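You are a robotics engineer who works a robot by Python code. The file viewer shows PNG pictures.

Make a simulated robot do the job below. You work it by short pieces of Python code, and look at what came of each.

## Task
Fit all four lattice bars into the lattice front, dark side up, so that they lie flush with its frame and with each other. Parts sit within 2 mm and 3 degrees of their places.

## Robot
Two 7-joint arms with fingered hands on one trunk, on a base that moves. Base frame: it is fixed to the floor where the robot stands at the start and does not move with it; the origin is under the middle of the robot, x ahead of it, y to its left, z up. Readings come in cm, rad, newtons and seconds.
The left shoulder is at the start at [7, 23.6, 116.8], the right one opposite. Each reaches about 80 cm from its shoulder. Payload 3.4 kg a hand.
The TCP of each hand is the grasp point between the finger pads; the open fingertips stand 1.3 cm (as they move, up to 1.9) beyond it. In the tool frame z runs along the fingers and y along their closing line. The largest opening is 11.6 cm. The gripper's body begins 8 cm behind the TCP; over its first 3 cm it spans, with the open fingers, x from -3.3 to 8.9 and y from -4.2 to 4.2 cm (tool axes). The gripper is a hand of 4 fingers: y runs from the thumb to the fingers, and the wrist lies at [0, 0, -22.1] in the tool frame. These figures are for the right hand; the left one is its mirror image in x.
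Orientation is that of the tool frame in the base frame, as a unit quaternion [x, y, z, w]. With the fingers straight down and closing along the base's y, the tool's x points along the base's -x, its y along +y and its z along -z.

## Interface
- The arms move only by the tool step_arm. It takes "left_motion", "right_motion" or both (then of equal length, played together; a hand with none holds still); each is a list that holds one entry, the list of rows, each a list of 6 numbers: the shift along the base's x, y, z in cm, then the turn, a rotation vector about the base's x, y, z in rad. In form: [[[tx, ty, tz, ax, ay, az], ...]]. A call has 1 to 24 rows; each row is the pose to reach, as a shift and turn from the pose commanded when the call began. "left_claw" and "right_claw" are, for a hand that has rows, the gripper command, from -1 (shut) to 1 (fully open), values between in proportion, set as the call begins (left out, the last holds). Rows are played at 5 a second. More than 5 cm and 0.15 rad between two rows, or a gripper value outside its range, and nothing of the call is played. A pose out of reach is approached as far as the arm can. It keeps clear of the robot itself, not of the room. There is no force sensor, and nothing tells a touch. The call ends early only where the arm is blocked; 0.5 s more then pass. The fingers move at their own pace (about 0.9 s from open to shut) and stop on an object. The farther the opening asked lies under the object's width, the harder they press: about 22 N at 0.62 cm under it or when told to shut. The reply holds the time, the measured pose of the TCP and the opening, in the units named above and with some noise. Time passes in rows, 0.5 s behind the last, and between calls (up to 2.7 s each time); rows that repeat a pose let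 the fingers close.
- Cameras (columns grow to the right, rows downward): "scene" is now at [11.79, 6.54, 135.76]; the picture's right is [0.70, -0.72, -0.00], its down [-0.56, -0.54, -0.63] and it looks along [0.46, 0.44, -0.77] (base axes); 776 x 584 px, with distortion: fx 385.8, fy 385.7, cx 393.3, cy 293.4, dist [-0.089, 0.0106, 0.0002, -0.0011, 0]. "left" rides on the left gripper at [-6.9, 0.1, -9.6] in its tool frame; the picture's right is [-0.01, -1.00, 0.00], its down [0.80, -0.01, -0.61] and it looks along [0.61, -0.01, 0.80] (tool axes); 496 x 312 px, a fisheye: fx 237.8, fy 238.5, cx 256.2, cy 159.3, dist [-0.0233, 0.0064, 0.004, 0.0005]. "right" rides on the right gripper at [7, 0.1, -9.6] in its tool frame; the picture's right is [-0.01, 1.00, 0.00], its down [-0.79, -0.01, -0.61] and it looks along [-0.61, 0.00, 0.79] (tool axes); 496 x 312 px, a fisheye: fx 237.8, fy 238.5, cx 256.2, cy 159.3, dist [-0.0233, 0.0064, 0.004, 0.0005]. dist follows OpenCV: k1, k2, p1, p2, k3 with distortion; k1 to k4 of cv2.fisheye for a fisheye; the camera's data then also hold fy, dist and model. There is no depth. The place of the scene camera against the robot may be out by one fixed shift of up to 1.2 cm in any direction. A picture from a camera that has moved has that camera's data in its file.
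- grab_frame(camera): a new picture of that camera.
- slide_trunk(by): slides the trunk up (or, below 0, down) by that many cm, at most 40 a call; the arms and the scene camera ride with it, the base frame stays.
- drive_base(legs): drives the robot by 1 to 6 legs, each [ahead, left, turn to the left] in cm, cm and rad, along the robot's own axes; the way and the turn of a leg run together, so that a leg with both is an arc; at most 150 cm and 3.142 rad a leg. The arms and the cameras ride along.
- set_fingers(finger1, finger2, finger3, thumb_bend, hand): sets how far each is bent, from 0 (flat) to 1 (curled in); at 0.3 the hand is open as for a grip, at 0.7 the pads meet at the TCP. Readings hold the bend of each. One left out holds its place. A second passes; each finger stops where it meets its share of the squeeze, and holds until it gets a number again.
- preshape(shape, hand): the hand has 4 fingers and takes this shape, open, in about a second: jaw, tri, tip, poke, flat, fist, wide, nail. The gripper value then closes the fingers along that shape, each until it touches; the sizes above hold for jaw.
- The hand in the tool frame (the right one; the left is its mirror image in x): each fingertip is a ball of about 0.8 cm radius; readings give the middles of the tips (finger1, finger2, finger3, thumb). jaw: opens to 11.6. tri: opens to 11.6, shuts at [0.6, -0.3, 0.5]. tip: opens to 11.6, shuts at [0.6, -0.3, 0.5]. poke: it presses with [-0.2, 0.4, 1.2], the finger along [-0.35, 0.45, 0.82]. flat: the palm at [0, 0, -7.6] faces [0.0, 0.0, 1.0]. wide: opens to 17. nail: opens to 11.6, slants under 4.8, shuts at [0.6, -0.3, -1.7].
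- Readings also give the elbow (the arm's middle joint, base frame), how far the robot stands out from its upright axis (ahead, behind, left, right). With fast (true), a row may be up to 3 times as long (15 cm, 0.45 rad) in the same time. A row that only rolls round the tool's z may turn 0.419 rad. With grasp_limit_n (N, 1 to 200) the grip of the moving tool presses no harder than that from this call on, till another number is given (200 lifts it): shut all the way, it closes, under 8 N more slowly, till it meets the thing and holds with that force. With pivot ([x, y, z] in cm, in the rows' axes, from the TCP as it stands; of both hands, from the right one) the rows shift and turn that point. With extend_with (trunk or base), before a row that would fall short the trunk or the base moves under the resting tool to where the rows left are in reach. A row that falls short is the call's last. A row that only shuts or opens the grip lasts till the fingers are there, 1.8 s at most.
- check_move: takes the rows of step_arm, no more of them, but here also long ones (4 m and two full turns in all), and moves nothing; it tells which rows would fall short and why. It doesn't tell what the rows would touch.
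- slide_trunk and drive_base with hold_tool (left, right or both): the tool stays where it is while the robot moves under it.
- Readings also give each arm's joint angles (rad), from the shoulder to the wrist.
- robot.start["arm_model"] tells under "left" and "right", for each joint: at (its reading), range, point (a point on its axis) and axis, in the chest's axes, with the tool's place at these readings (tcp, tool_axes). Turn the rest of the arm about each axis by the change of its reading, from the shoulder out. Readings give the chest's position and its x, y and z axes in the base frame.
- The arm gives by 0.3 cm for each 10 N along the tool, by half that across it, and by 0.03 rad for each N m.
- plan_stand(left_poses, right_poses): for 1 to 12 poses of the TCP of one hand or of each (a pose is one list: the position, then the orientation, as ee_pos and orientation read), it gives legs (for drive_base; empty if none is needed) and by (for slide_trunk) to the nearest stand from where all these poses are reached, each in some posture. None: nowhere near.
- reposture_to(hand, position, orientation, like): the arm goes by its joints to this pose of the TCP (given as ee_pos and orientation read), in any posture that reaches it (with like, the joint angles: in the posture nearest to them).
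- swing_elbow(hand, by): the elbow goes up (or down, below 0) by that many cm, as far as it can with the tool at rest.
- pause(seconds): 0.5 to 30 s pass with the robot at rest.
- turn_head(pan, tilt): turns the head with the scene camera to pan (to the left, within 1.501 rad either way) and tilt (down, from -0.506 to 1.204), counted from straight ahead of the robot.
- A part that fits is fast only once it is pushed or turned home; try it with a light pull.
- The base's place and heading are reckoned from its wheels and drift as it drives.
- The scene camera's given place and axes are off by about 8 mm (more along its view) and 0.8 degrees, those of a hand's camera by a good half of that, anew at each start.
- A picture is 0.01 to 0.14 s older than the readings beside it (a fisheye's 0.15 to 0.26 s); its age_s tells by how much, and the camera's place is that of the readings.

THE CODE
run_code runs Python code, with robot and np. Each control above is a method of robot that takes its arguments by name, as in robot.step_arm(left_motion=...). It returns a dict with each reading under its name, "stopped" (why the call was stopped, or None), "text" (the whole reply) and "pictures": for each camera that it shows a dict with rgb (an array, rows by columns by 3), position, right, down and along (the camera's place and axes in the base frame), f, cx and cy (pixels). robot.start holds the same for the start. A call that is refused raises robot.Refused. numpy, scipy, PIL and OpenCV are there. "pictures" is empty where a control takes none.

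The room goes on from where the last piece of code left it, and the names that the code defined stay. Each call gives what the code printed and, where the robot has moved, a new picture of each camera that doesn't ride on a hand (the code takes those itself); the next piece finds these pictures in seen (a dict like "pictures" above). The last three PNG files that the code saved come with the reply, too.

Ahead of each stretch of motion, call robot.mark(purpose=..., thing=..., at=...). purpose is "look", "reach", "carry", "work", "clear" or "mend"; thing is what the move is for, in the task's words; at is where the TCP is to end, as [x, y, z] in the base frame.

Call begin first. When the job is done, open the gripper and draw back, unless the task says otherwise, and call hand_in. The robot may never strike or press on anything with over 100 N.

Request:
begin()

```text
The code runs in /workdir/runs/start0.
time: 0.0
left_ee_pos: [28.74, 41.76, 105.75]
left_orientation: [-0.001, 1.0, 0.001, -0.001]
left_grip_width: 11.56
left_shape: jaw
left_bend: [0.3, 0.3, 0.3, 0.3]
left_fingertips: [[-1.93, 6.57, 0.48], [1.91, 6.63, 0.48], [1.87, -6.55, 0.51], [-1.94, -6.58, 0.53]]
left_joint angles: [0.599, 2.372, -0.557, 2.251, 2.199, -1.33, 1.717]
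left_elbow: [-1.43, 43.67, 133.71]
right_ee_pos: [49.83, 4.07, 114.64]
right_orientation: [0.0, 1.0, 0.0, 0.0]
right_grip_width: 11.6
right_shape: jaw
right_bend: [0.3, 0.3, 0.3, 0.3]
right_fingertips: [[1.85, 6.58, 0.54], [-1.9, 6.6, 0.51], [-1.87, -6.68, 0.5], [1.87, -6.67, 0.56]]
right_joint angles: [2.194, -0.084, -1.92, 0.906, -0.848, 1.674, 2.485]
right_elbow: [29.87, -18.7, 131.73]
trunk travel left (down, up): [-67.5, 26.5]
robot x, y, heading: [0.13, -0.04, 0.002]
stands out: [54.7, 26.3, 50.9, 29.1]
chest position: [0.21, 0.11, 116.91]
chest axes: [[1.0, 0.0, -0.0019], [0.0, 1.0, -0.0016], [0.0019, 0.0016, 1.0]]
head pan, tilt: [0.77, 0.881]
at 0 s; pictures: scene
```

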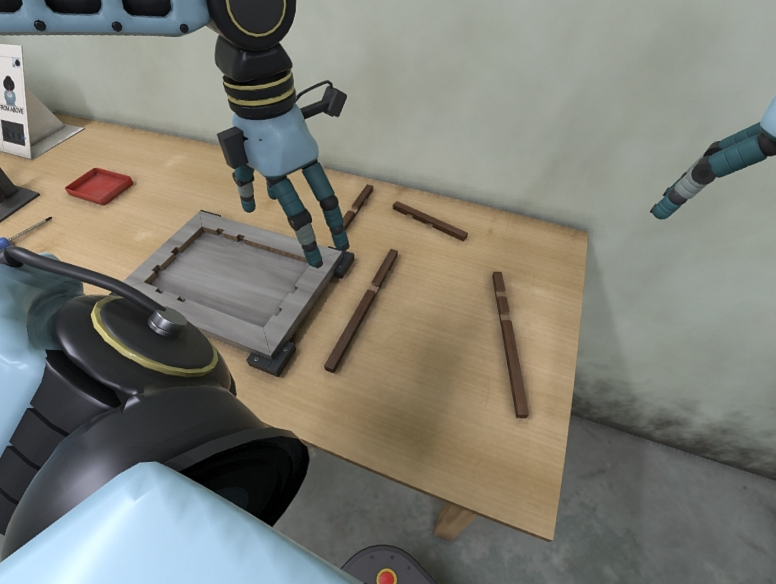

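```python
import numpy as np, cv2, json
from PIL import Image
print(robot.start.keys())
print(robot.start['arm_model'])
for c in ['scene','left','right']:
    r=robot.grab_frame(camera=c)
    p=r['pictures'][c]
    print(c,{k:v for k,v in p.items() if k!='rgb'})
    im=Image.fromarray(p['rgb'])
    im.resize((im.width*2,im.height*2),Image.LANCZOS).save(f'{c}.png')
print(r['text'])
```

```text
dict_keys(['stopped', 'text', 'time', 'left_ee_pos', 'left_orientation', 'left_grip_width', 'left_shape', 'left_bend', 'left_fingertips', 'left_joint angles', 'left_elbow', 'right_ee_pos', 'right_orientation', 'right_grip_width', 'right_shape', 'right_bend', 'right_fingertips', 'right_joint angles', 'right_elbow', 'trunk travel left (down, up)', 'robot x, y, heading', 'stands out', 'chest position', 'chest axes', 'head pan, tilt', 'pictures', 'arm_model'])
{'left': {'at': [0.59847, 2.37243, -0.55693, 2.25113, 2.19842, -1.32994, 1.7181], 'range': [[-1.15192, 2.96706], [-0.40143, 2.56563], [-2.56563, 2.56563], [0.03491, 2.51327], [-2.86234, 2.86234], [-2.00713, 2.00713], [-3.00197, 3.00197]], 'point': [[6.78, 16.73, 0.05], [6.78, 23.42, 0.06], [3.44, 29.12, 4.93], [-1.72, 43.5, 16.81], [8.35, 44.36, 16.16], [28.19, 41.43, 11.29], [28.2, 41.44, 5.79]], 'axis': [[0.0, -1.0, -0.0016], [0.8251, -0.0009, 0.565], [0.406, -0.6946, -0.5939], [-0.1025, 0.6112, -0.7848], [-0.9613, 0.1419, 0.236], [-0.1467, -0.9892, -0.003], [-0.0029, -0.0026, 1.0]], 'slides': [False, False, False, False, False, False, False], 'tcp': [28.25, 41.49, -10.85], 'tool_axes': [[-1.0, 0.0, -0.0029], [0.0, 1.0, 0.0026], [0.0029, 0.0026, -1.0]]}, 'right': {'at': [2.19405, -0.08412, -1.92004, 0.90513, -0.84875, 1.67429, 2.48587], 'range': [[-1.15192, 2.96706], [-0.40143, 2.56563], [-2.56563, 2.56563], [0.03491, 2.51327],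 [-2.86234, 2.86234], [-2.00713, 2.00713], [-3.00197, 3.00197]], 'point': [[6.78, -17.11, -0.01], [6.78, -23.8, -0.02], [13.41, -23.12, 4.77], [29.27, -18.84, 15.01], [36.73, -12.66, 17.93], [49.24, 3.61, 20.14], [49.26, 3.62, 14.64]], 'axis': [[0.0, -1.0, -0.0016], [0.5852, 0.0013, -0.8109], [0.808, 0.0831, 0.5833], [-0.5732, 0.3397, 0.7457], [0.6061, 0.7882, 0.1068], [-0.7927, 0.6096, -0.0008], [0.0028, 0.0024, -1.0]], 'slides': [False, False, False, False, False, False, False], 'tcp': [49.3, 3.66, -2.0], 'tool_axes': [[-1.0, -0.0001, -0.0028], [-0.0001, 1.0, 0.0024], [0.0028, 0.0024, -1.0]]}}
scene {'position': array([ 11.79,   6.54, 135.76]), 'right': array([ 6.953e-01, -7.187e-01, -2.000e-04]), 'down': array([-0.5559, -0.5377, -0.634 ]), 'along': array([ 0.4555,  0.4409, -0.7734]), 'f': 385.8, 'cx': 393.3, 'cy': 293.4, 'fy': 385.7, 'dist': array([-0.089 ,  0.0106,  0.0002, -0.0011,  0.    ]), 'model': 'radial', 'age_s': 0.042}
left {'position': array([ 35.65,  42.01, 115.32]), 'right': array([ 8.9e-03, -1.0e+00,  2.0e-04]), 'down': array([-0.7948, -0.007 ,  0.6068]), 'along': array([-0.6069, -0.0057, -0.7948]), 'f': 237.8, 'cx': 256.2, 'cy': 159.3, 'fy': 238.5, 'dist': array([-0.0233,  0.0064,  0.004 ,  0.0005]), 'model': 'fisheye', 'age_s': 0.241}
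right {'position': array([ 42.91,   4.06, 124.17]), 'right': array([ 7.9e-03,  1.0e+00, -1.0e-04]), 'down': array([ 0.7959, -0.0062,  0.6054]), 'along': array([ 0.6054, -0.0048, -0.7959]), 'f': 237.8, 'cx': 256.2, 'cy': 159.3, 'fy': 238.5, 'dist': array([-0.0233,  0.0064,  0.004 ,  0.0005]), 'model': 'fisheye', 'age_s': 0.251}
taken
at 0 s; pictures: scene.png, left.png, right.png
```

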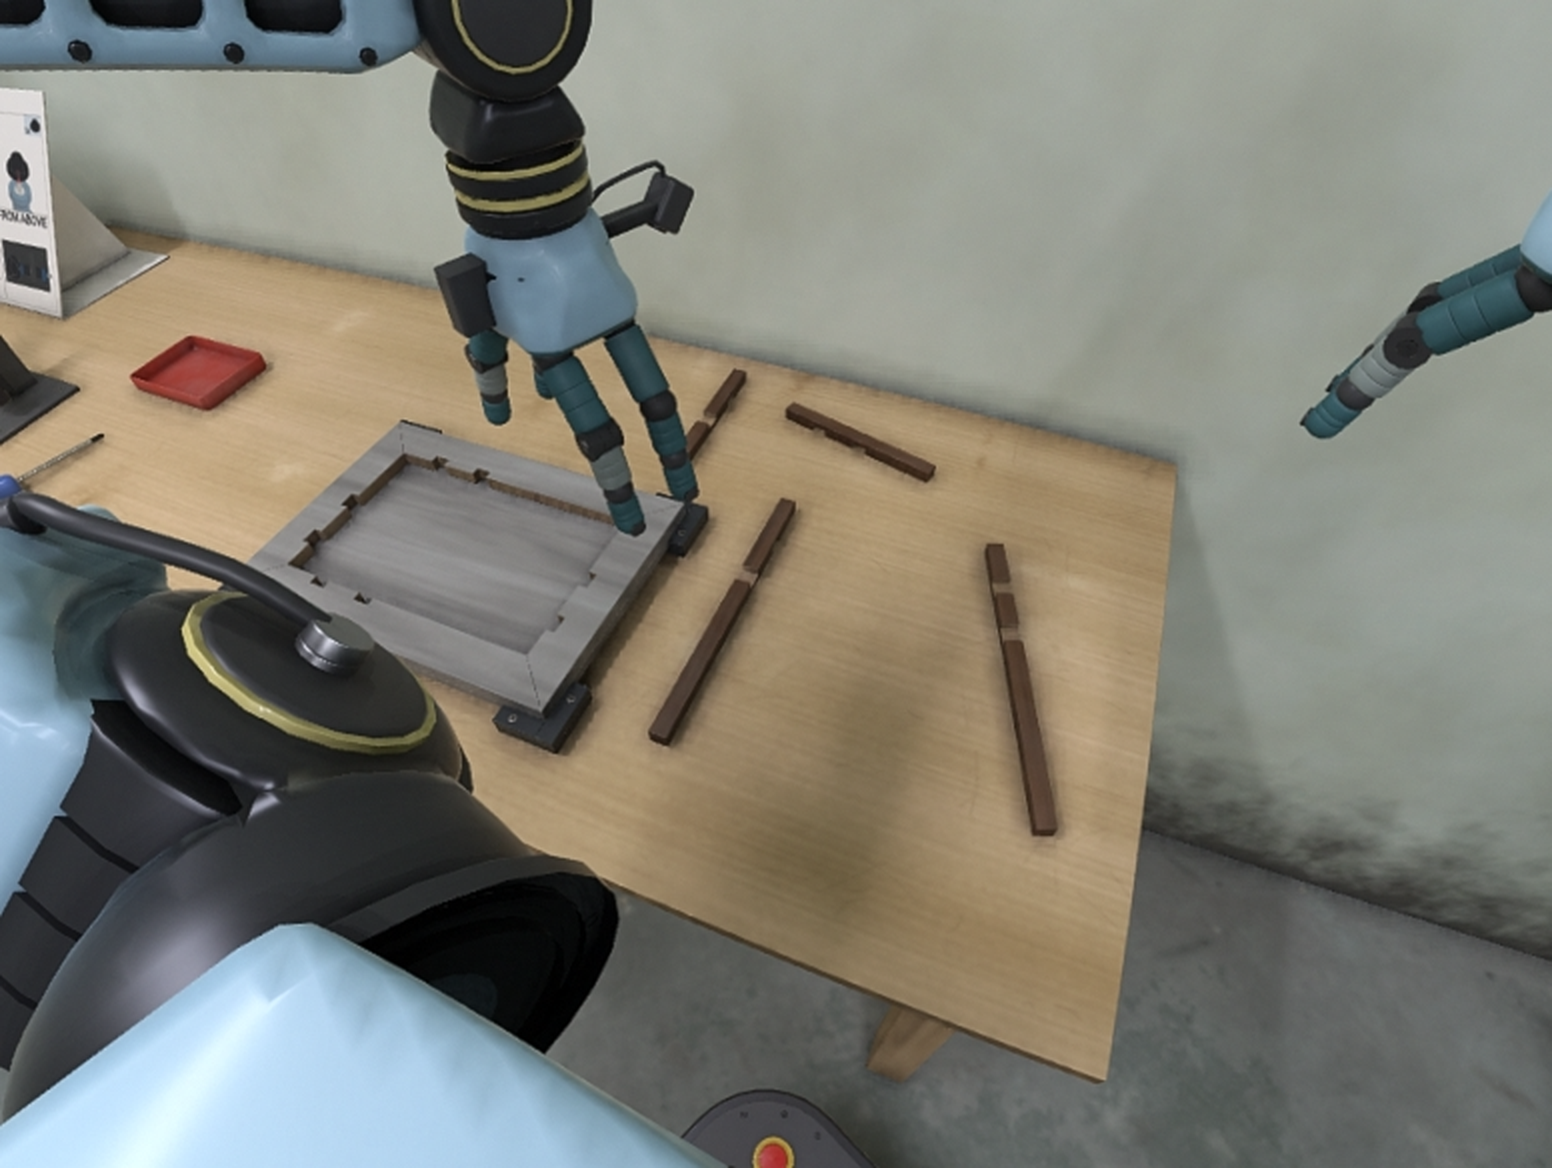

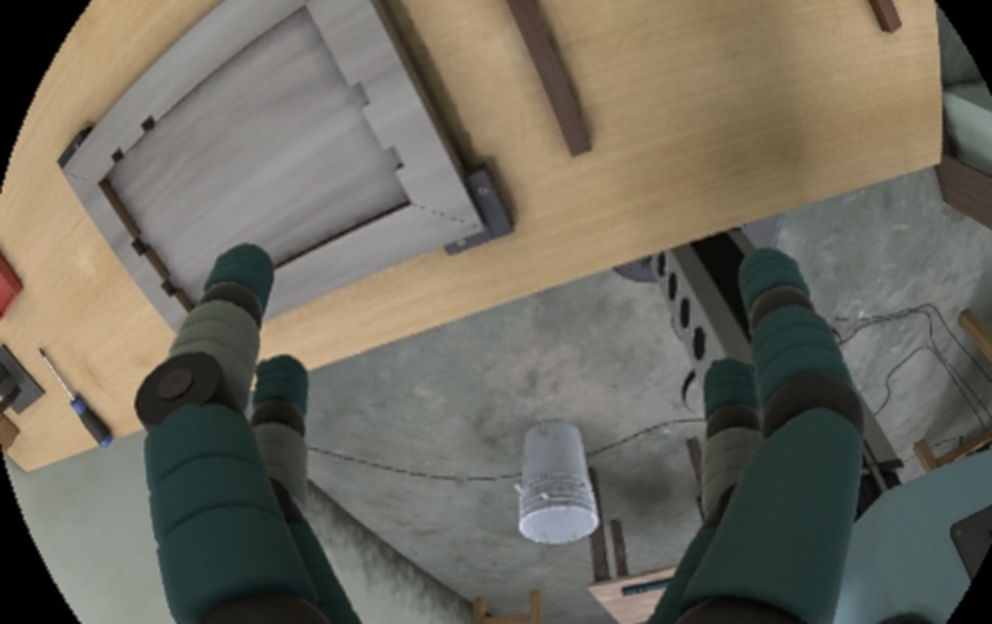

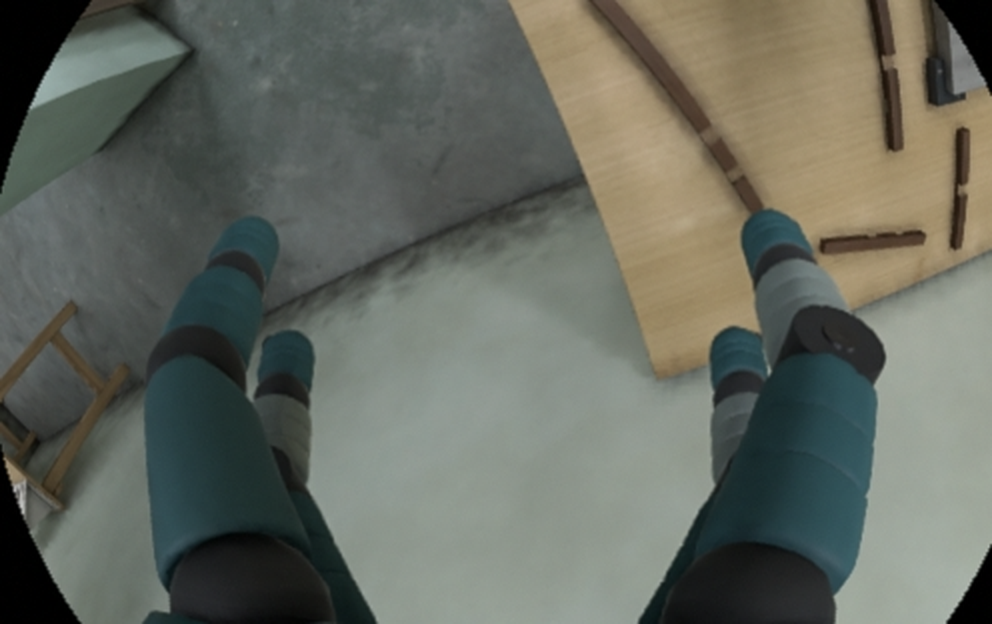

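```python
def grab(c,n=6):
    ims=[]
    for i in range(n):
        r=robot.grab_frame(camera=c); p=r['pictures'][c]; ims.append(p['rgb'].astype(np.float32))
    p=dict(p); p['rgb']=np.mean(ims,0); return p
def crop(p,x0,y0,x1,y1,s,name,grid=None,gain=1.0):
    im=np.clip(p['rgb']*gain,0,255).astype(np.uint8)[y0:y1,x0:x1]
    im=cv2.resize(im,None,fx=s,fy=s,interpolation=cv2.INTER_CUBIC)
    if grid:
        for x in range((x0//grid+1)*grid,x1,grid):
            X=int((x-x0+.5)*s); cv2.line(im,(X,0),(X,8),(255,255,0),1); cv2.putText(im,str(x),(X-12,20),0,0.4,(255,255,0),1)
        for y in range((y0//grid+1)*grid,y1,grid):
            Y=int((y-y0+.5)*s); cv2.line(im,(0,Y),(8,Y),(255,255,0),1); cv2.putText(im,str(y),(10,Y+4),0,0.4,(255,255,0),1)
    Image.fromarray(im).save(name)
S0=grab('scene'); L0=grab('left'); R0=grab('right')
crop(S0,110,190,370,390,5,'a.png',20)
crop(S0,310,170,560,430,5,'b.png',20)
crop(R0,280,0,496,160,6,'c.png',20)
```

```text
at 0 s; pictures: a.png, b.png, c.png
```

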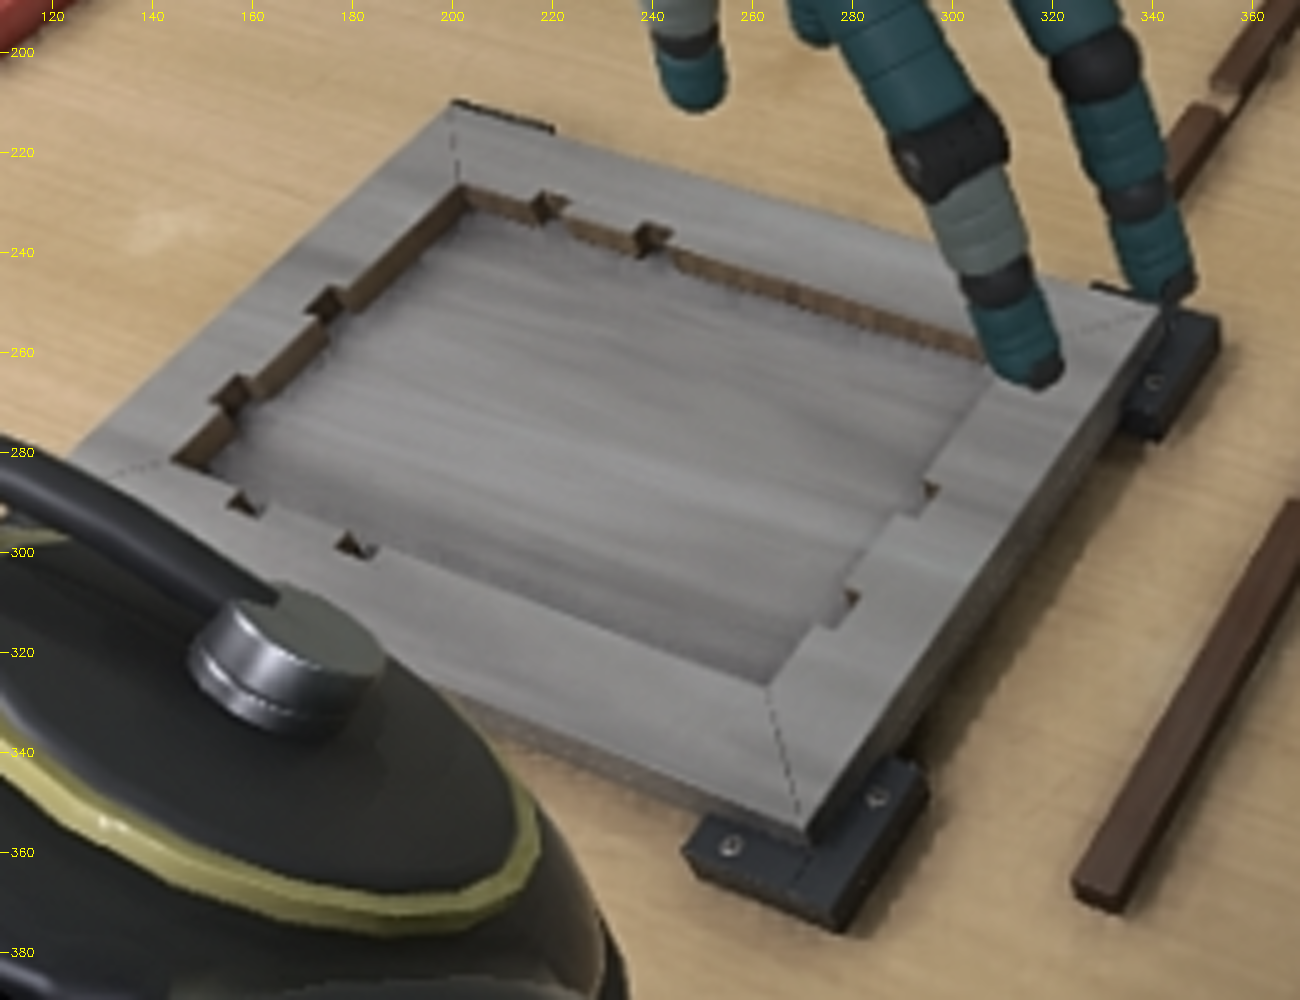

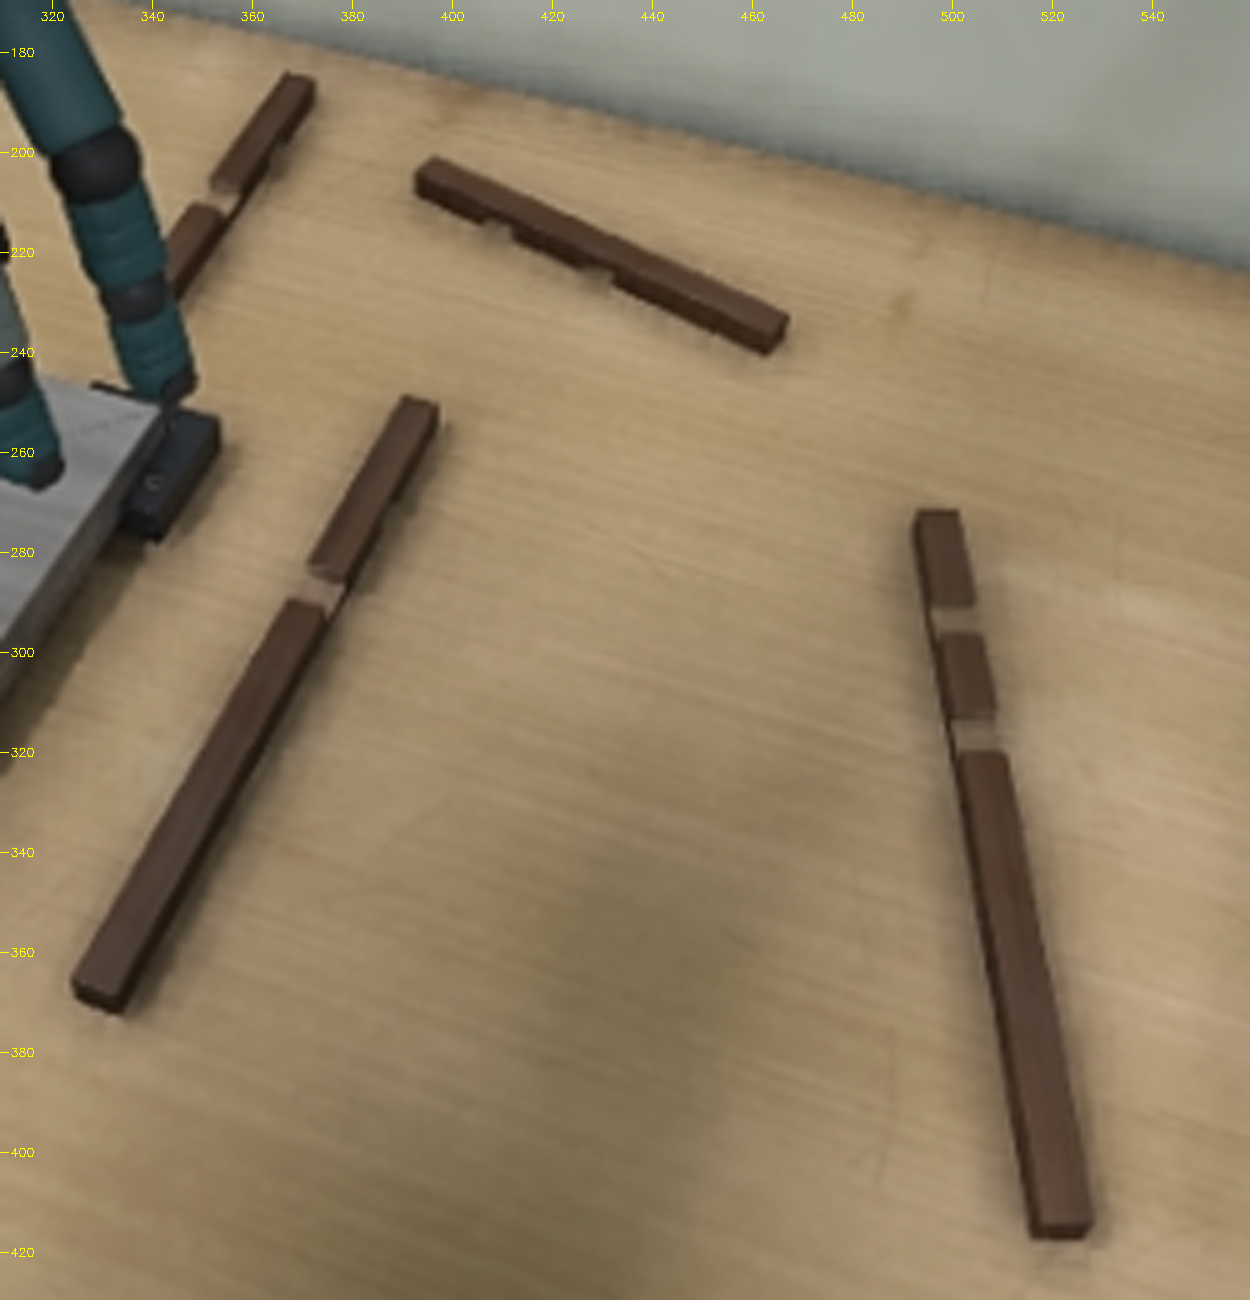

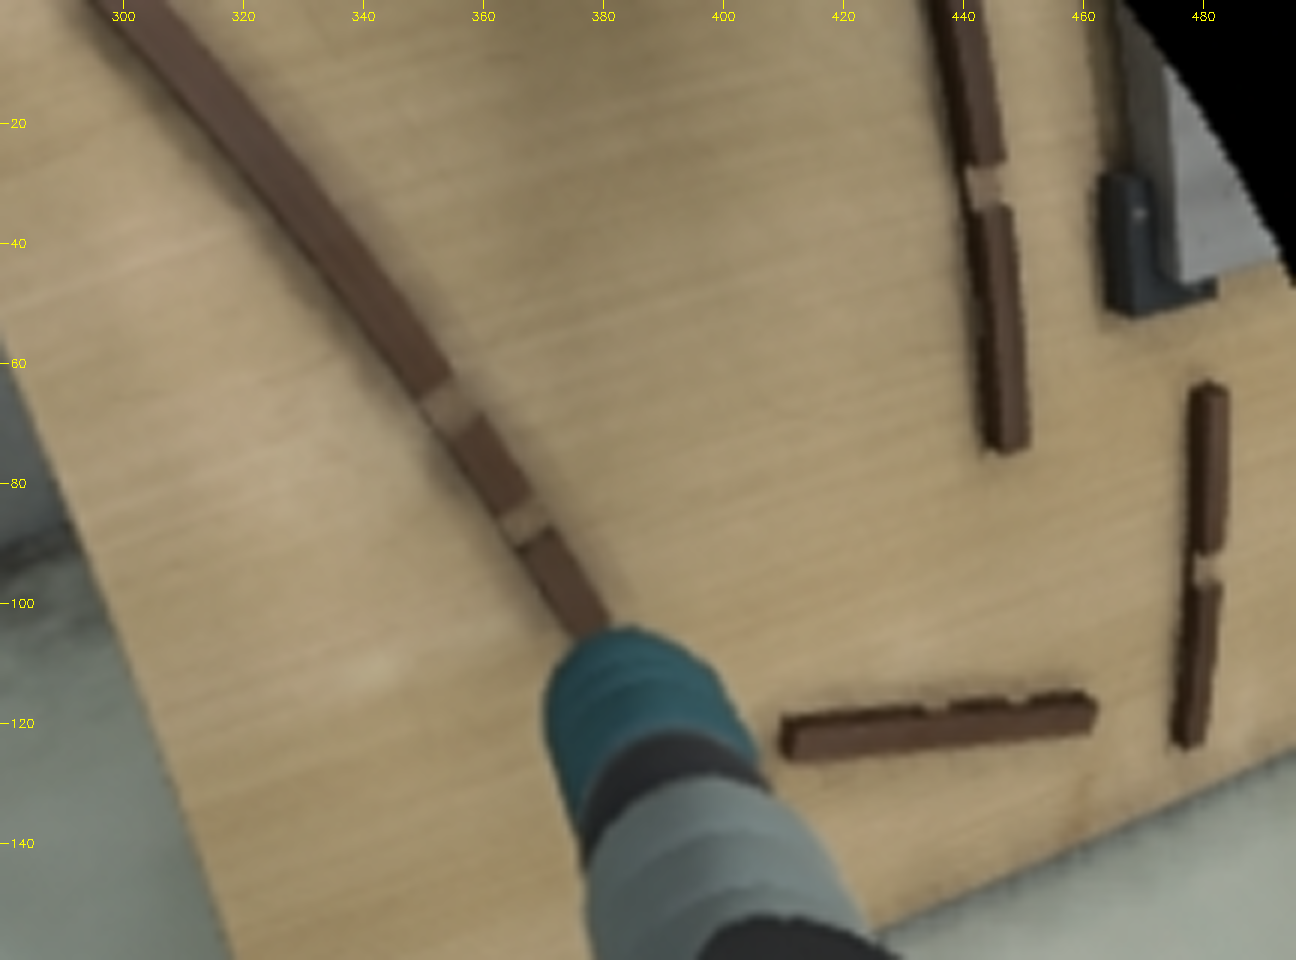

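```python
from scipy.spatial.transform import Rotation as Rot
from scipy.optimize import least_squares
def KD(p): return np.array([[p['f'],0,p['cx']],[0,p['fy'],p['cy']],[0,0,1.]]), np.array(p['dist'],float)
def Rc(p):
    M=np.array([p['right'],p['down'],p['along']],float).T
    U,_,Vt=np.linalg.svd(M); return U@Vt
def rays(p,uv):
    uv=np.array(uv,float).reshape(-1,1,2); K,D=KD(p)
    if p['model']=='fisheye': n=cv2.fisheye.undistortPoints(uv,K,D.reshape(4,1))
    else: n=cv2.undistortPointsIter(uv,K,D,None,None,(cv2.TERM_CRITERIA_COUNT|cv2.TERM_CRITERIA_EPS,50,1e-9))
    n=n.reshape(-1,2); d=np.c_[n,np.ones(len(n))]@Rc(p).T
    return d/np.linalg.norm(d,axis=1,keepdims=True)
def proj(p,X):
    X=np.array(X,float).reshape(-1,3); c=(X-p['position'])@Rc(p); K,D=KD(p)
    if p['model']=='fisheye':
        r=np.hypot(c[:,0],c[:,1]); th=np.arctan2(r,c[:,2]); td=th*(1+D[0]*th**2+D[1]*th**4+D[2]*th**6+D[3]*th**8)
        s=td/np.maximum(r,1e-9); x=c[:,0]*s; y=c[:,1]*s
    else:
        a=c[:,0]/c[:,2]; b=c[:,1]/c[:,2]; r2=a*a+b*b; k=1+D[0]*r2+D[1]*r2**2+D[4]*r2**3
        x=a*k+2*D[2]*a*b+D[3]*(r2+2*a*a); y=b*k+D[2]*(r2+2*b*b)+2*D[3]*a*b
    return np.c_[K[0,0]*x+K[0,2],K[1,1]*y+K[1,2]]
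def onz(p,uv,z):
    d=rays(p,uv); t=(z-p['position'][2])/d[:,2]; return p['position']+d*t[:,None]
def tri(obs):
    A=np.zeros((3,3)); b=np.zeros(3)
    for p,uv in obs:
        d=rays(p,[uv])[0]; M=np.eye(3)-np.outer(d,d); A+=M; b+=M@p['position']
    X=np.linalg.solve(A,b)
    return X,[np.round(proj(p,X)[0]-uv,1) for p,uv in obs]
np.set_printoptions(precision=2,suppress=True,linewidth=150)
crop(L0,20,0,310,170,5,'a.png',20)
print('L1 notch2',tri([(S0,(505,317)),(R0,(354.7,67.7))]))
print('L1 notch1',tri([(S0,(501,293.5)),(R0,(367,86.8))]))
print('L2 notch',tri([(S0,(372.5,287.5)),(R0,(444,30.5))]))
print('L2 end',tri([(S0,(394,249.7)),(R0,(448,74))]))
print('S2 end',tri([(S0,(465.5,234.5)),(R0,(412,123))]))
print('L2 near end',tri([(S0,(329.5,367.5)),(L0,(290.5,76))]))
print('frame corner',tri([(S0,(270.5,356)),(L0,(241.5,113.5))]))
print('frame inner corner',tri([(S0,(263,326.5)),(L0,(205,101))]))
print('frame inner corner2',tri([(S0,(201.5,226.5)),(L0,(49,91))]))
print('table corner',tri([(S0,(552.5,539.5)),(L0,(470,81))]))
print('table corner far',tri([(S0,(588,232)),(R0,(328.5,188.5))]))
```

```text
L1 notch2 (array([52.29, 20.33, 84.17]), [array([-3.3, -7.1]), array([-6.4, -3.6])])
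L1 notch1 (array([55.54, 23.34, 84.82]), [array([-2.4, -6.2]), array([-5.2, -3.4])])
L2 notch (array([41.43, 40.68, 83.67]), [array([-1.2, -4.3]), array([-3.1, -2.3])])
L2 end (array([50.2 , 43.72, 84.77]), [array([-0.7, -3.6]), array([-2.4, -2.2])])
S2 end (array([61.81, 35.76, 86.28]), [array([-0.7, -4.1]), array([-2.6, -2.7])])
L2 near end (array([25.57, 35.9 , 79.68]), [array([-6.8,  0.1]), array([ 4.7, -5. ])])
frame corner (array([19.86, 43.42, 81.77]), [array([-6.4, -1.3]), array([ 4.6, -4.8])])
frame inner corner (array([22.27, 48.86, 82.27]), [array([-5.9, -1.7]), array([ 4.7, -4.9])])
frame inner corner2 (array([27.48, 78.3 , 84.24]), [array([-2.8, -3.1]), array([ 3.6, -2.5])])
table corner (array([29.52, -4.39, 78.57]), [array([-4.2,  2.1]), array([ 1.9, -1.6])])
table corner far (array([76.82, 18.37, 88.72]), [array([-1.2, -5.5]), array([-3.5, -3.5])])
at 0 s; pictures: a.png
```

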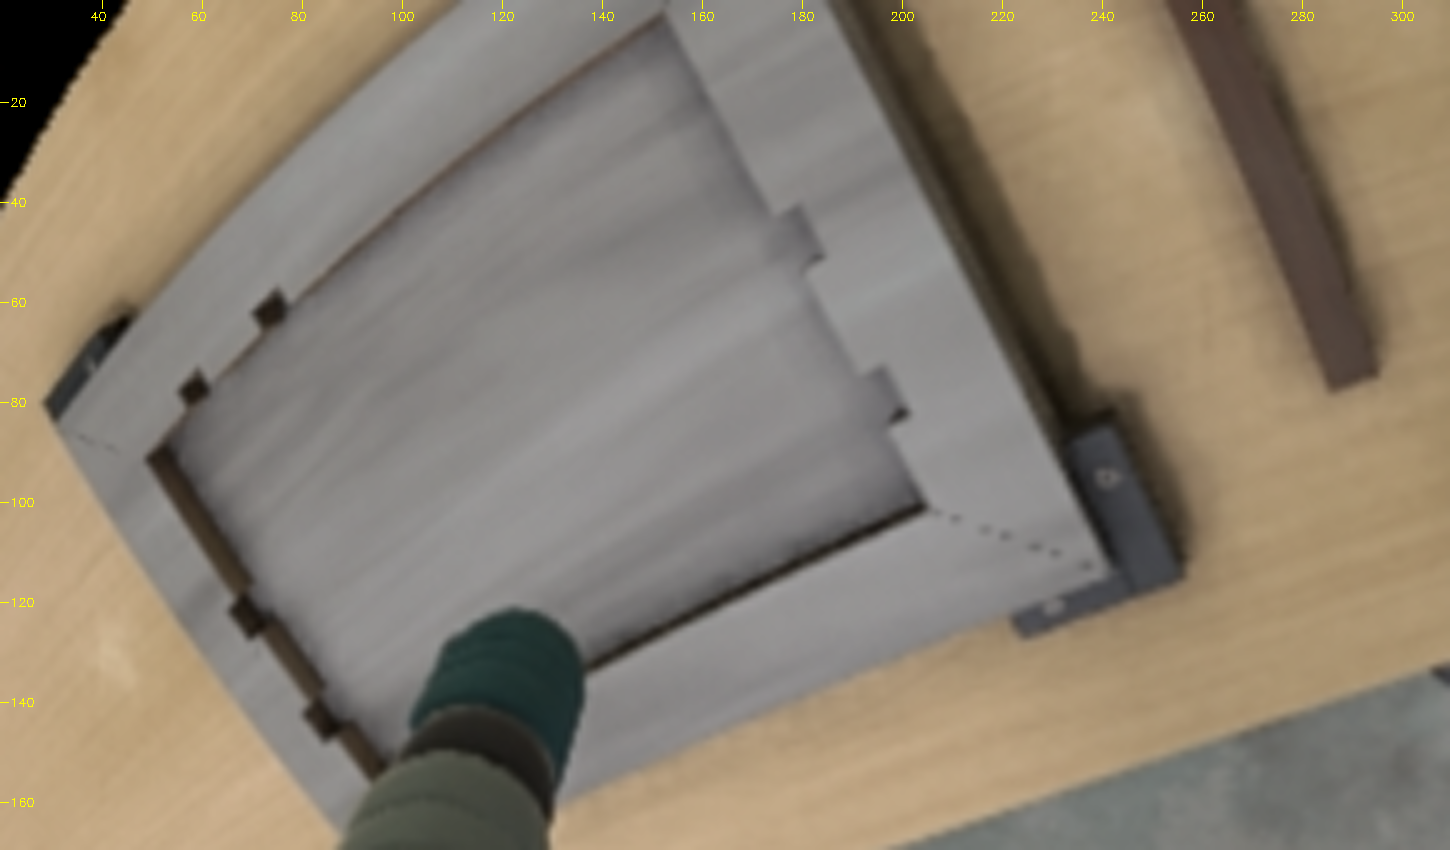

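```python
crop(S0,220,170,370,280,8,'a.png',10)
crop(S0,620,90,776,240,7,'b.png',10)
crop(L0,80,100,440,240,4,'c.png',20)
```

```text
at 0 s; pictures: a.png, b.png, c.png
```

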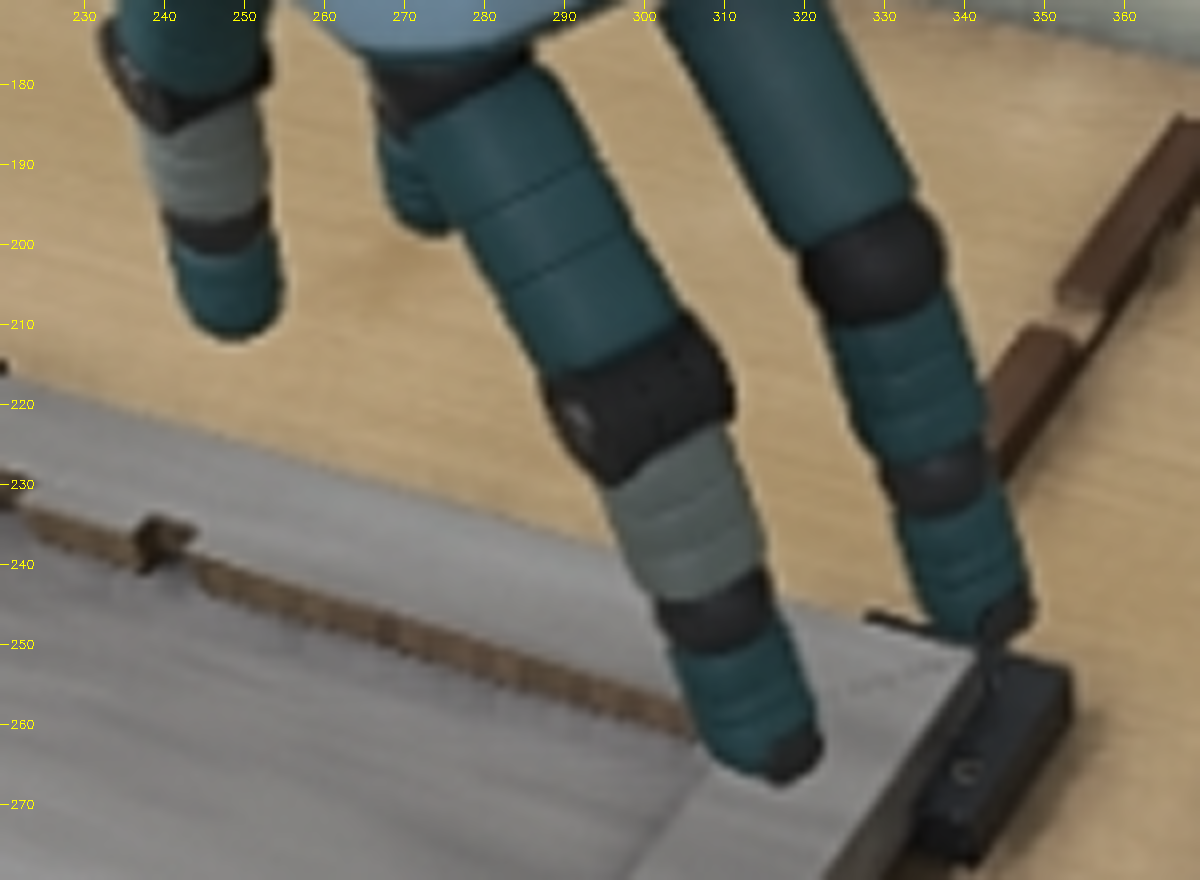

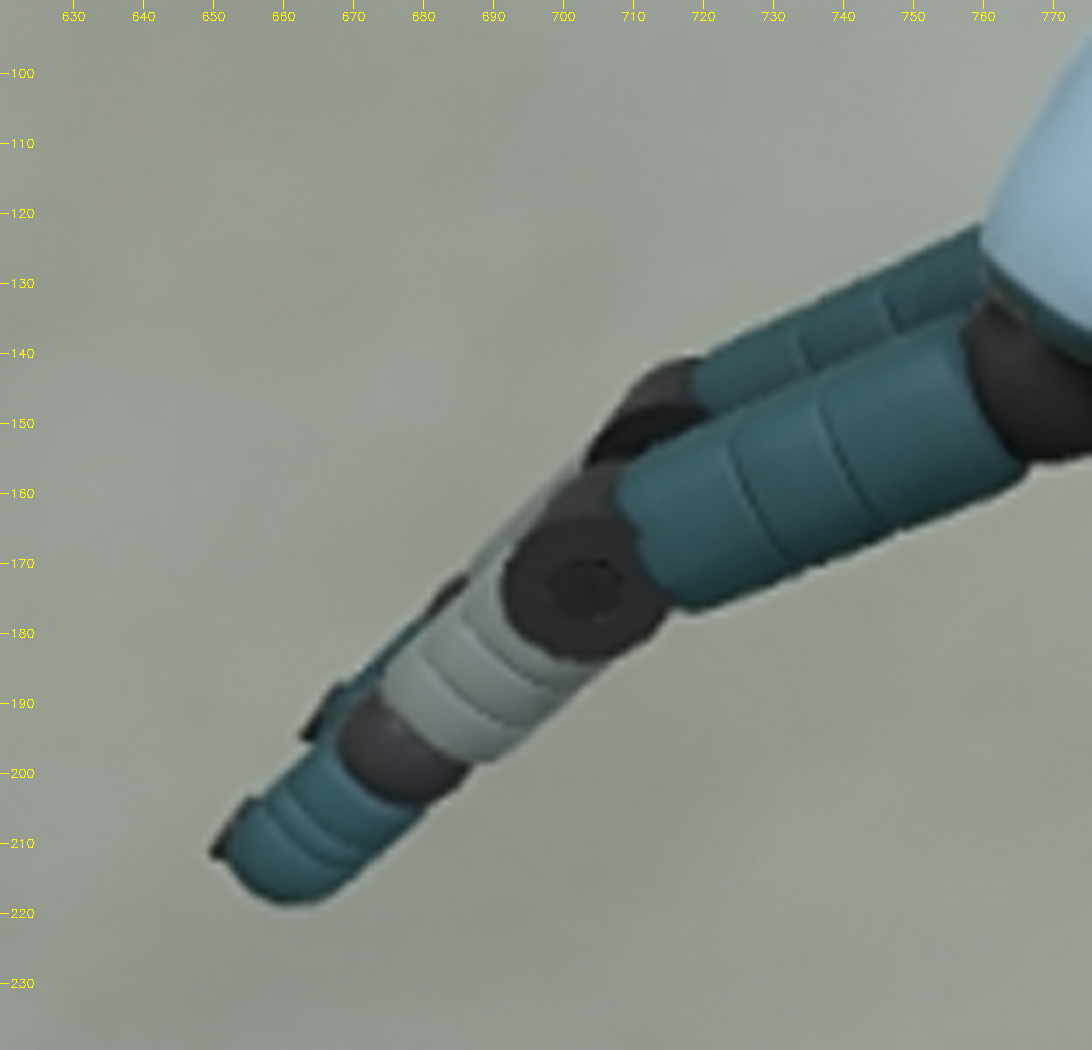

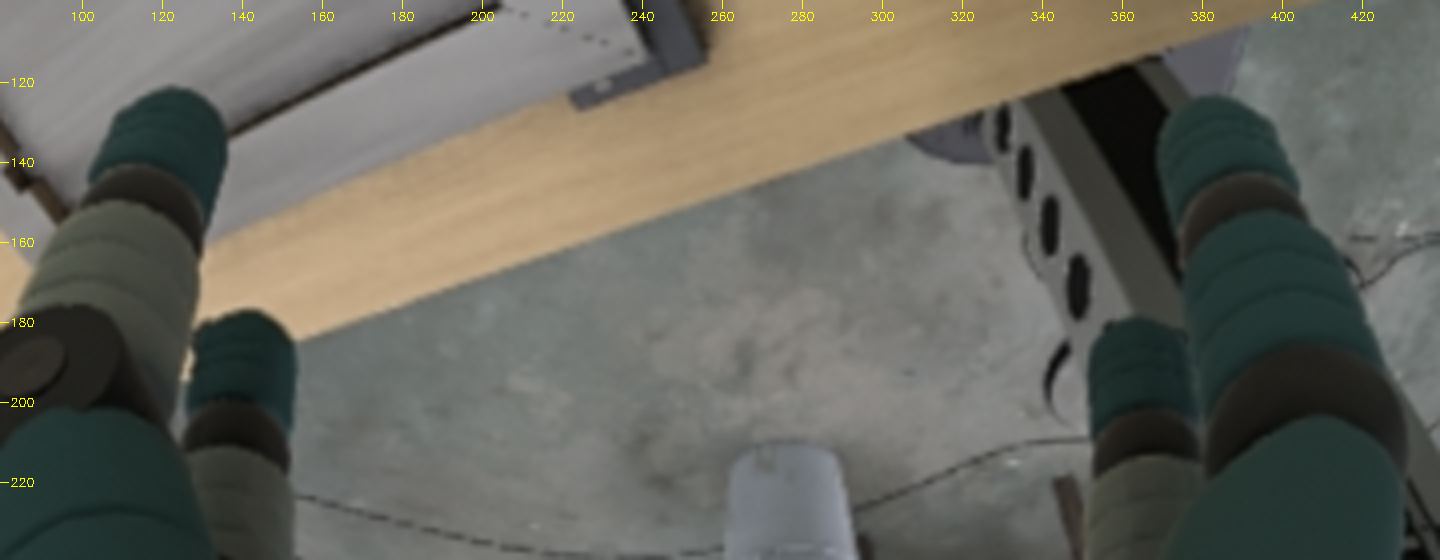

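```python
st=robot.start
def tool2base(pos,q,X): return np.array(pos)+Rot.from_quat(q).apply(X)
tipsR=np.array([[1.9,6.6,.5],[-1.9,6.6,.5],[-1.9,-6.6,.5],[1.9,-6.6,.5]]); tipsL=tipsR*[-1,1,1]
TL=tool2base(st['left_ee_pos'],st['left_orientation'],tipsL); TR=tool2base(st['right_ee_pos'],st['right_orientation'],tipsR)
print(proj(S0,TL),proj(S0,TR),proj(L0,TL),proj(R0,TR),sep='\n')
crop(R0,60,90,440,240,4,'c.png',20)
```

```text
[[265.96 191.2 ]
 [241.31 204.2 ]
 [303.41 254.12]
 [329.4  237.49]]
[[627.56 202.44]
 [641.45 186.16]
 [779.31 252.7 ]
 [772.48 275.41]]
[[132.96 117.66]
 [149.81 173.71]
 [366.86 174.43]
 [384.93 119.39]]
[[383.55 118.62]
 [366.28 174.28]
 [148.86 175.62]
 [130.91 120.24]]
at 0 s; pictures: c.png
```

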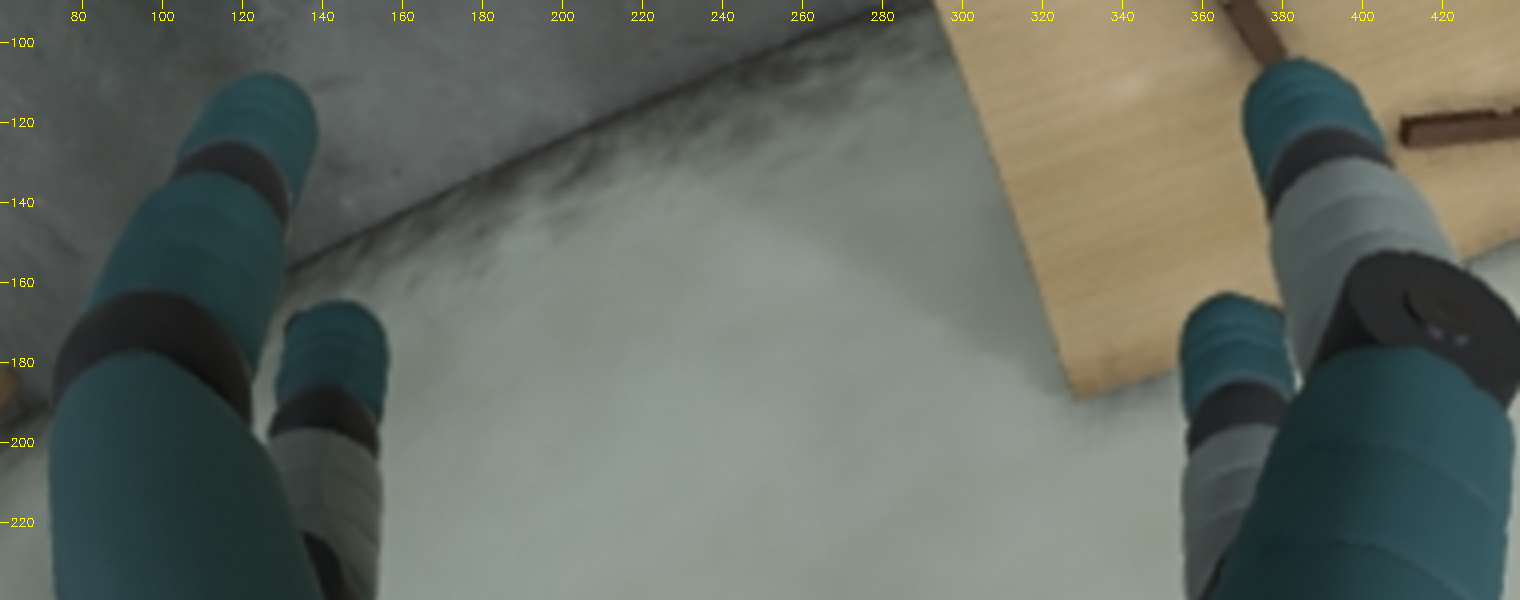

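```python
def corr(p,e):
    # e: shift (cam axes, cm), rotvec (cam axes)
    R=Rc(p); q=dict(p); q['position']=p['position']+R@e[:3]; R2=R@Rot.from_rotvec(e[3:6]).as_matrix()
    q['right'],q['down'],q['along']=R2.T; return q
tipobs={'S':[(TL[0],(273.5,193)),(TL[1],(248.3,205.3)),(TL[2],(313.5,259.5)),(TL[3],(340.5,243)),(TR[0],(661.5,210))],
 'L':[(TL[0],(121.5,136)),(TL[1],(140.5,189.5)),(TL[2],(364.5,191.5)),(TL[3],(383.5,138.5))],
 'R':[(TR[0],(384,118)),(TR[1],(367,174.5)),(TR[2],(144,177)),(TR[3],(124.5,121.5))]}
# points: name, height class, obs
pts=[('L1n2',0.6,{'S':(505,317),'R':(354.7,67.7)}),('L1n1',0.6,{'S':(501,293.5),'R':(367,86.8)}),('L2n',0.6,{'S':(372.5,287.5),'R':(444,30.5)}),
('L2e',1.2,{'S':(394,249.7),'R':(448,74)}),('S2e',1.2,{'S':(465.5,234.5),'R':(412,123)}),('S2e2',1.2,{'S':(394.5,202.5),'R':(462,119.5)}),('S1e',1.2,{'S':(369.5,185),'R':(477.7,123.5)}),
('L2e0',1.2,{'S':(329.5,367.5),'L':(290.5,76)}),('L1e0',1.2,{'S':(522,413.5),'L':(446,13.5)}),
('Fo',None,{'S':(270.5,356),'L':(241.5,113.5)}),('Fi',None,{'S':(263,326.5),'L':(205,101)}),('Fi2',None,{'S':(201.5,226.5),'L':(49,91)}),('Fo2',None,{'S':(200,211),'L':(32,84)}),('Fo3',None,{'S':(342,251),'R':(476.5,47)}),
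('Tc',0,{'S':(552.5,539.5),'L':(470,81)}),('Tc2',0,{'S':(588,232),'R':(328.5,188.5)}),('Fi3',None,{'S':(143.5,281.5)}),('L1e',1.2,{'S':(497,271.5)}),('S1e0',1.2,{'R':(481,64.5)})]
cams={'S':S0,'L':L0,'R':R0}
def unpack(x):
    return {k:corr(cams[k],x[6*i:6*i+6]) for i,k in enumerate('SLR')},x[18],x[19],x[20:].reshape(-1,2)
def res(x):
    C,zt,hf,xy=unpack(x); r=[]
    for i,k in enumerate('SLR'):
        s=(1.2,0.014) if k=='S' else (0.5,0.008)
        r+=list(x[6*i:6*i+3]/s[0])+list(x[6*i+3:6*i+6]/s[1])
        for X,uv in tipobs[k]: r+=list((proj(C[k],X)[0]-uv)/1.5)
    for (n,h,o),p in zip(pts,xy):
        X=[p[0],p[1],zt+(hf if h is None else h)]
        for k,uv in o.items(): r+=list((proj(C[k],X)[0]-uv)/0.8)
    r.append((hf-2.2)/0.5)
    return np.array(r)
x0=np.r_[np.zeros(18),82,2,np.array([onz(cams[list(o)[0]],[list(o.values())[0]],83)[0,:2] for n,h,o in pts]).ravel()]
sol=least_squares(res,x0); C,zt,hf,xy=unpack(sol.x)
print(sol.cost,zt,hf); print(np.round(sol.x[:18].reshape(3,6),3).tolist())
cov=np.linalg.inv(sol.jac.T@sol.jac); print('sd',np.sqrt(np.diag(cov))[:20])
P={n:p for (n,h,o),p in zip(pts,xy)}
for n in P: print(n,P[n])
print(np.round(sol.fun,1))
E0=sol.x[:18].reshape(3,6).copy()
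```

```text
14.127976714212737 79.8776575952605 2.8583981583070455
[[-1.404, -0.802, 2.442, 0.004, -0.005, -0.011], [0.385, -0.934, 0.412, 0.004, 0.001, -0.004], [0.338, -0.111, 0.382, -0.005, -0.012, 0.0]]
sd [0.24 0.23 0.16 0.01 0.   0.   0.08 0.08 0.08 0.01 0.   0.   0.08 0.08 0.08 0.01 0.   0.   0.23 0.2 ]
L1n2 [54.1  22.83]
L1n1 [57.95 26.34]
L2n [42.33 43.94]
L2e [51.8  47.69]
S2e [65.44 40.48]
S2e2 [62.84 58.44]
S1e [63.43 67.2 ]
L2e0 [26.12 36.51]
L1e0 [40.89 10.85]
Fo [20.54 43.62]
Fi [22.72 49.01]
Fi2 [27.48 79.96]
Fo2 [29.7  84.94]
Fo3 [43.29 53.41]
Tc [30.24 -1.41]
Tc2 [86.79 22.72]
Fi3 [12.29 73.66]
L1e [61.47 29.79]
S1e0 [47.   59.23]
[-1.2 -0.7  2.   0.3 -0.4 -0.8  0.2 -0.3 -0.2  0.5  0.1  0.3  0.4 -0.4  0.2 -0.1  0.8 -1.9  0.8  0.5  0.2 -0.4  0.3 -0.4  0.6  0.4 -0.7  0.3 -0.1
 -0.8  0.7 -0.2  0.8 -0.6 -1.5  0.   0.4  0.1 -0.1  0.7  0.1 -0.2  0.1 -0.5 -0.2 -0.6 -0.6 -0.3 -0.2  0.  -0.2  0.1 -0.2  0.5  0.1  0.5  0.1  0.3
  0.3  0.2 -0.2  0.2 -0.1  0.2  0.1 -0.6 -0.3 -0.5  0.5 -0.1  0.7 -0.3 -0.6 -0.1  0.4 -0.4 -0.1 -0.2  0.4  0.1  0.1 -0.4  0.1  0.4  0.2  0.8 -0.5
 -0.3  0.  -0.   0.   0.   0.4  0.2 -0.4  0.4 -0.5 -0.1 -0.8  0.2  0.  -0.   0.   0.   0.1  0.1  0.2  0.   0.   0.   0.   0.   0.   0.   1.3]
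at 0 s; pictures: none, as the robot has not moved
```

```python
TH=np.radians(23); U=np.array([np.cos(TH),np.sin(TH)]); V=np.array([-np.sin(TH),np.cos(TH)])
def uv2b(u,v): return u*U+v*V
def qdown(yaw):  # tool x along base direction yaw, z down
    x=np.array([np.cos(yaw),np.sin(yaw),0]); z=np.array([0,0,-1.]); y=np.cross(z,x)
    return Rot.from_matrix(np.array([x,y,z]).T).as_quat()
def pose(u,v,z,a): return [*map(float,uv2b(u,v)),z,*map(float,qdown(TH+np.radians(a)))]
picks={'L1':(55,-1.3,19.6),'S1':(75.5,36.6,2.9),'L2':(52.3,23.5,0.5),'S2':(78.4,20.5,75.2)}
places={'L1':(43.4,49.6,90),'S1':(48.3,59,180),'L2':(48,49.6,90),'S2':(48.3,54.5,180)}
for hand in ['left','right']:
  for flip in [0,180]:
    ps=[]
    for k in picks:
        a=picks[k]; b=places[k]
        ps+= [pose(a[0],a[1],81.3,a[2]+flip),pose(b[0],b[1],83,b[2]+flip)]
    r=robot.plan_stand(**{hand+'_poses':ps}); print(hand,flip,r['text'])
    for k in picks:
        a=picks[k]; b=places[k]
        r=robot.plan_stand(**{hand+'_poses':[pose(a[0],a[1],81.3,a[2]+flip),pose(b[0],b[1],83,b[2]+flip)]}); print('   ',k,r['text'])
crop(L0,290,90,496,312,5,'a.png',20,1.5)
crop(S0,280,440,600,584,4,'b.png',20,1.5)
```

```text
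left 0 legs: [[0.0, 22.5, 0.0], [0.0, 0.0, -0.524]]
by: 0.0
    L1 legs: []
by: 0.0
    S1 legs: [[7.5, 30.0, 0.0]]
by: 0.0
    L2 legs: []
by: 0.0
    S2 legs: [[7.5, 30.0, 0.0], [0.0, 0.0, -0.524]]
by: 0.0
left 180 legs: [[0.0, 22.5, 0.0], [0.0, 0.0, -0.524]]
by: 0.0
    L1 legs: []
by: 0.0
    S1 legs: [[7.5, 30.0, 0.0]]
by: 0.0
    L2 legs: []
by: 0.0
    S2 legs: [[7.5, 30.0, 0.0], [0.0, 0.0, -0.524]]
by: 0.0
right 0 legs: [[7.5, 45.0, 0.0], [0.0, 0.0, 0.524]]
by: 0.0
    L1 legs: [[0.0, 45.0, 0.0]]
by: 0.0
    S1 legs: [[7.5, 45.0, 0.0], [0.0, 0.0, 0.524]]
by: -10.0
    L2 legs: [[0.0, 45.0, 0.0]]
by: -10.0
    S2 legs: [[7.5, 45.0, 0.0], [0.0, 0.0, 0.524]]
by: 0.0
right 180 legs: [[7.5, 45.0, 0.0], [0.0, 0.0, 0.524]]
by: 0.0
    L1 legs: [[0.0, 45.0, 0.0]]
by: 0.0
    S1 legs: [[7.5, 45.0, 0.0], [0.0, 0.0, 0.524]]
by: -10.0
    L2 legs: [[0.0, 45.0, 0.0]]
by: -10.0
    S2 legs: [[7.5, 45.0, 0.0], [0.0, 0.0, 0.524]]
by: 0.0
at 0 s; pictures: scene, a.png, b.png
```

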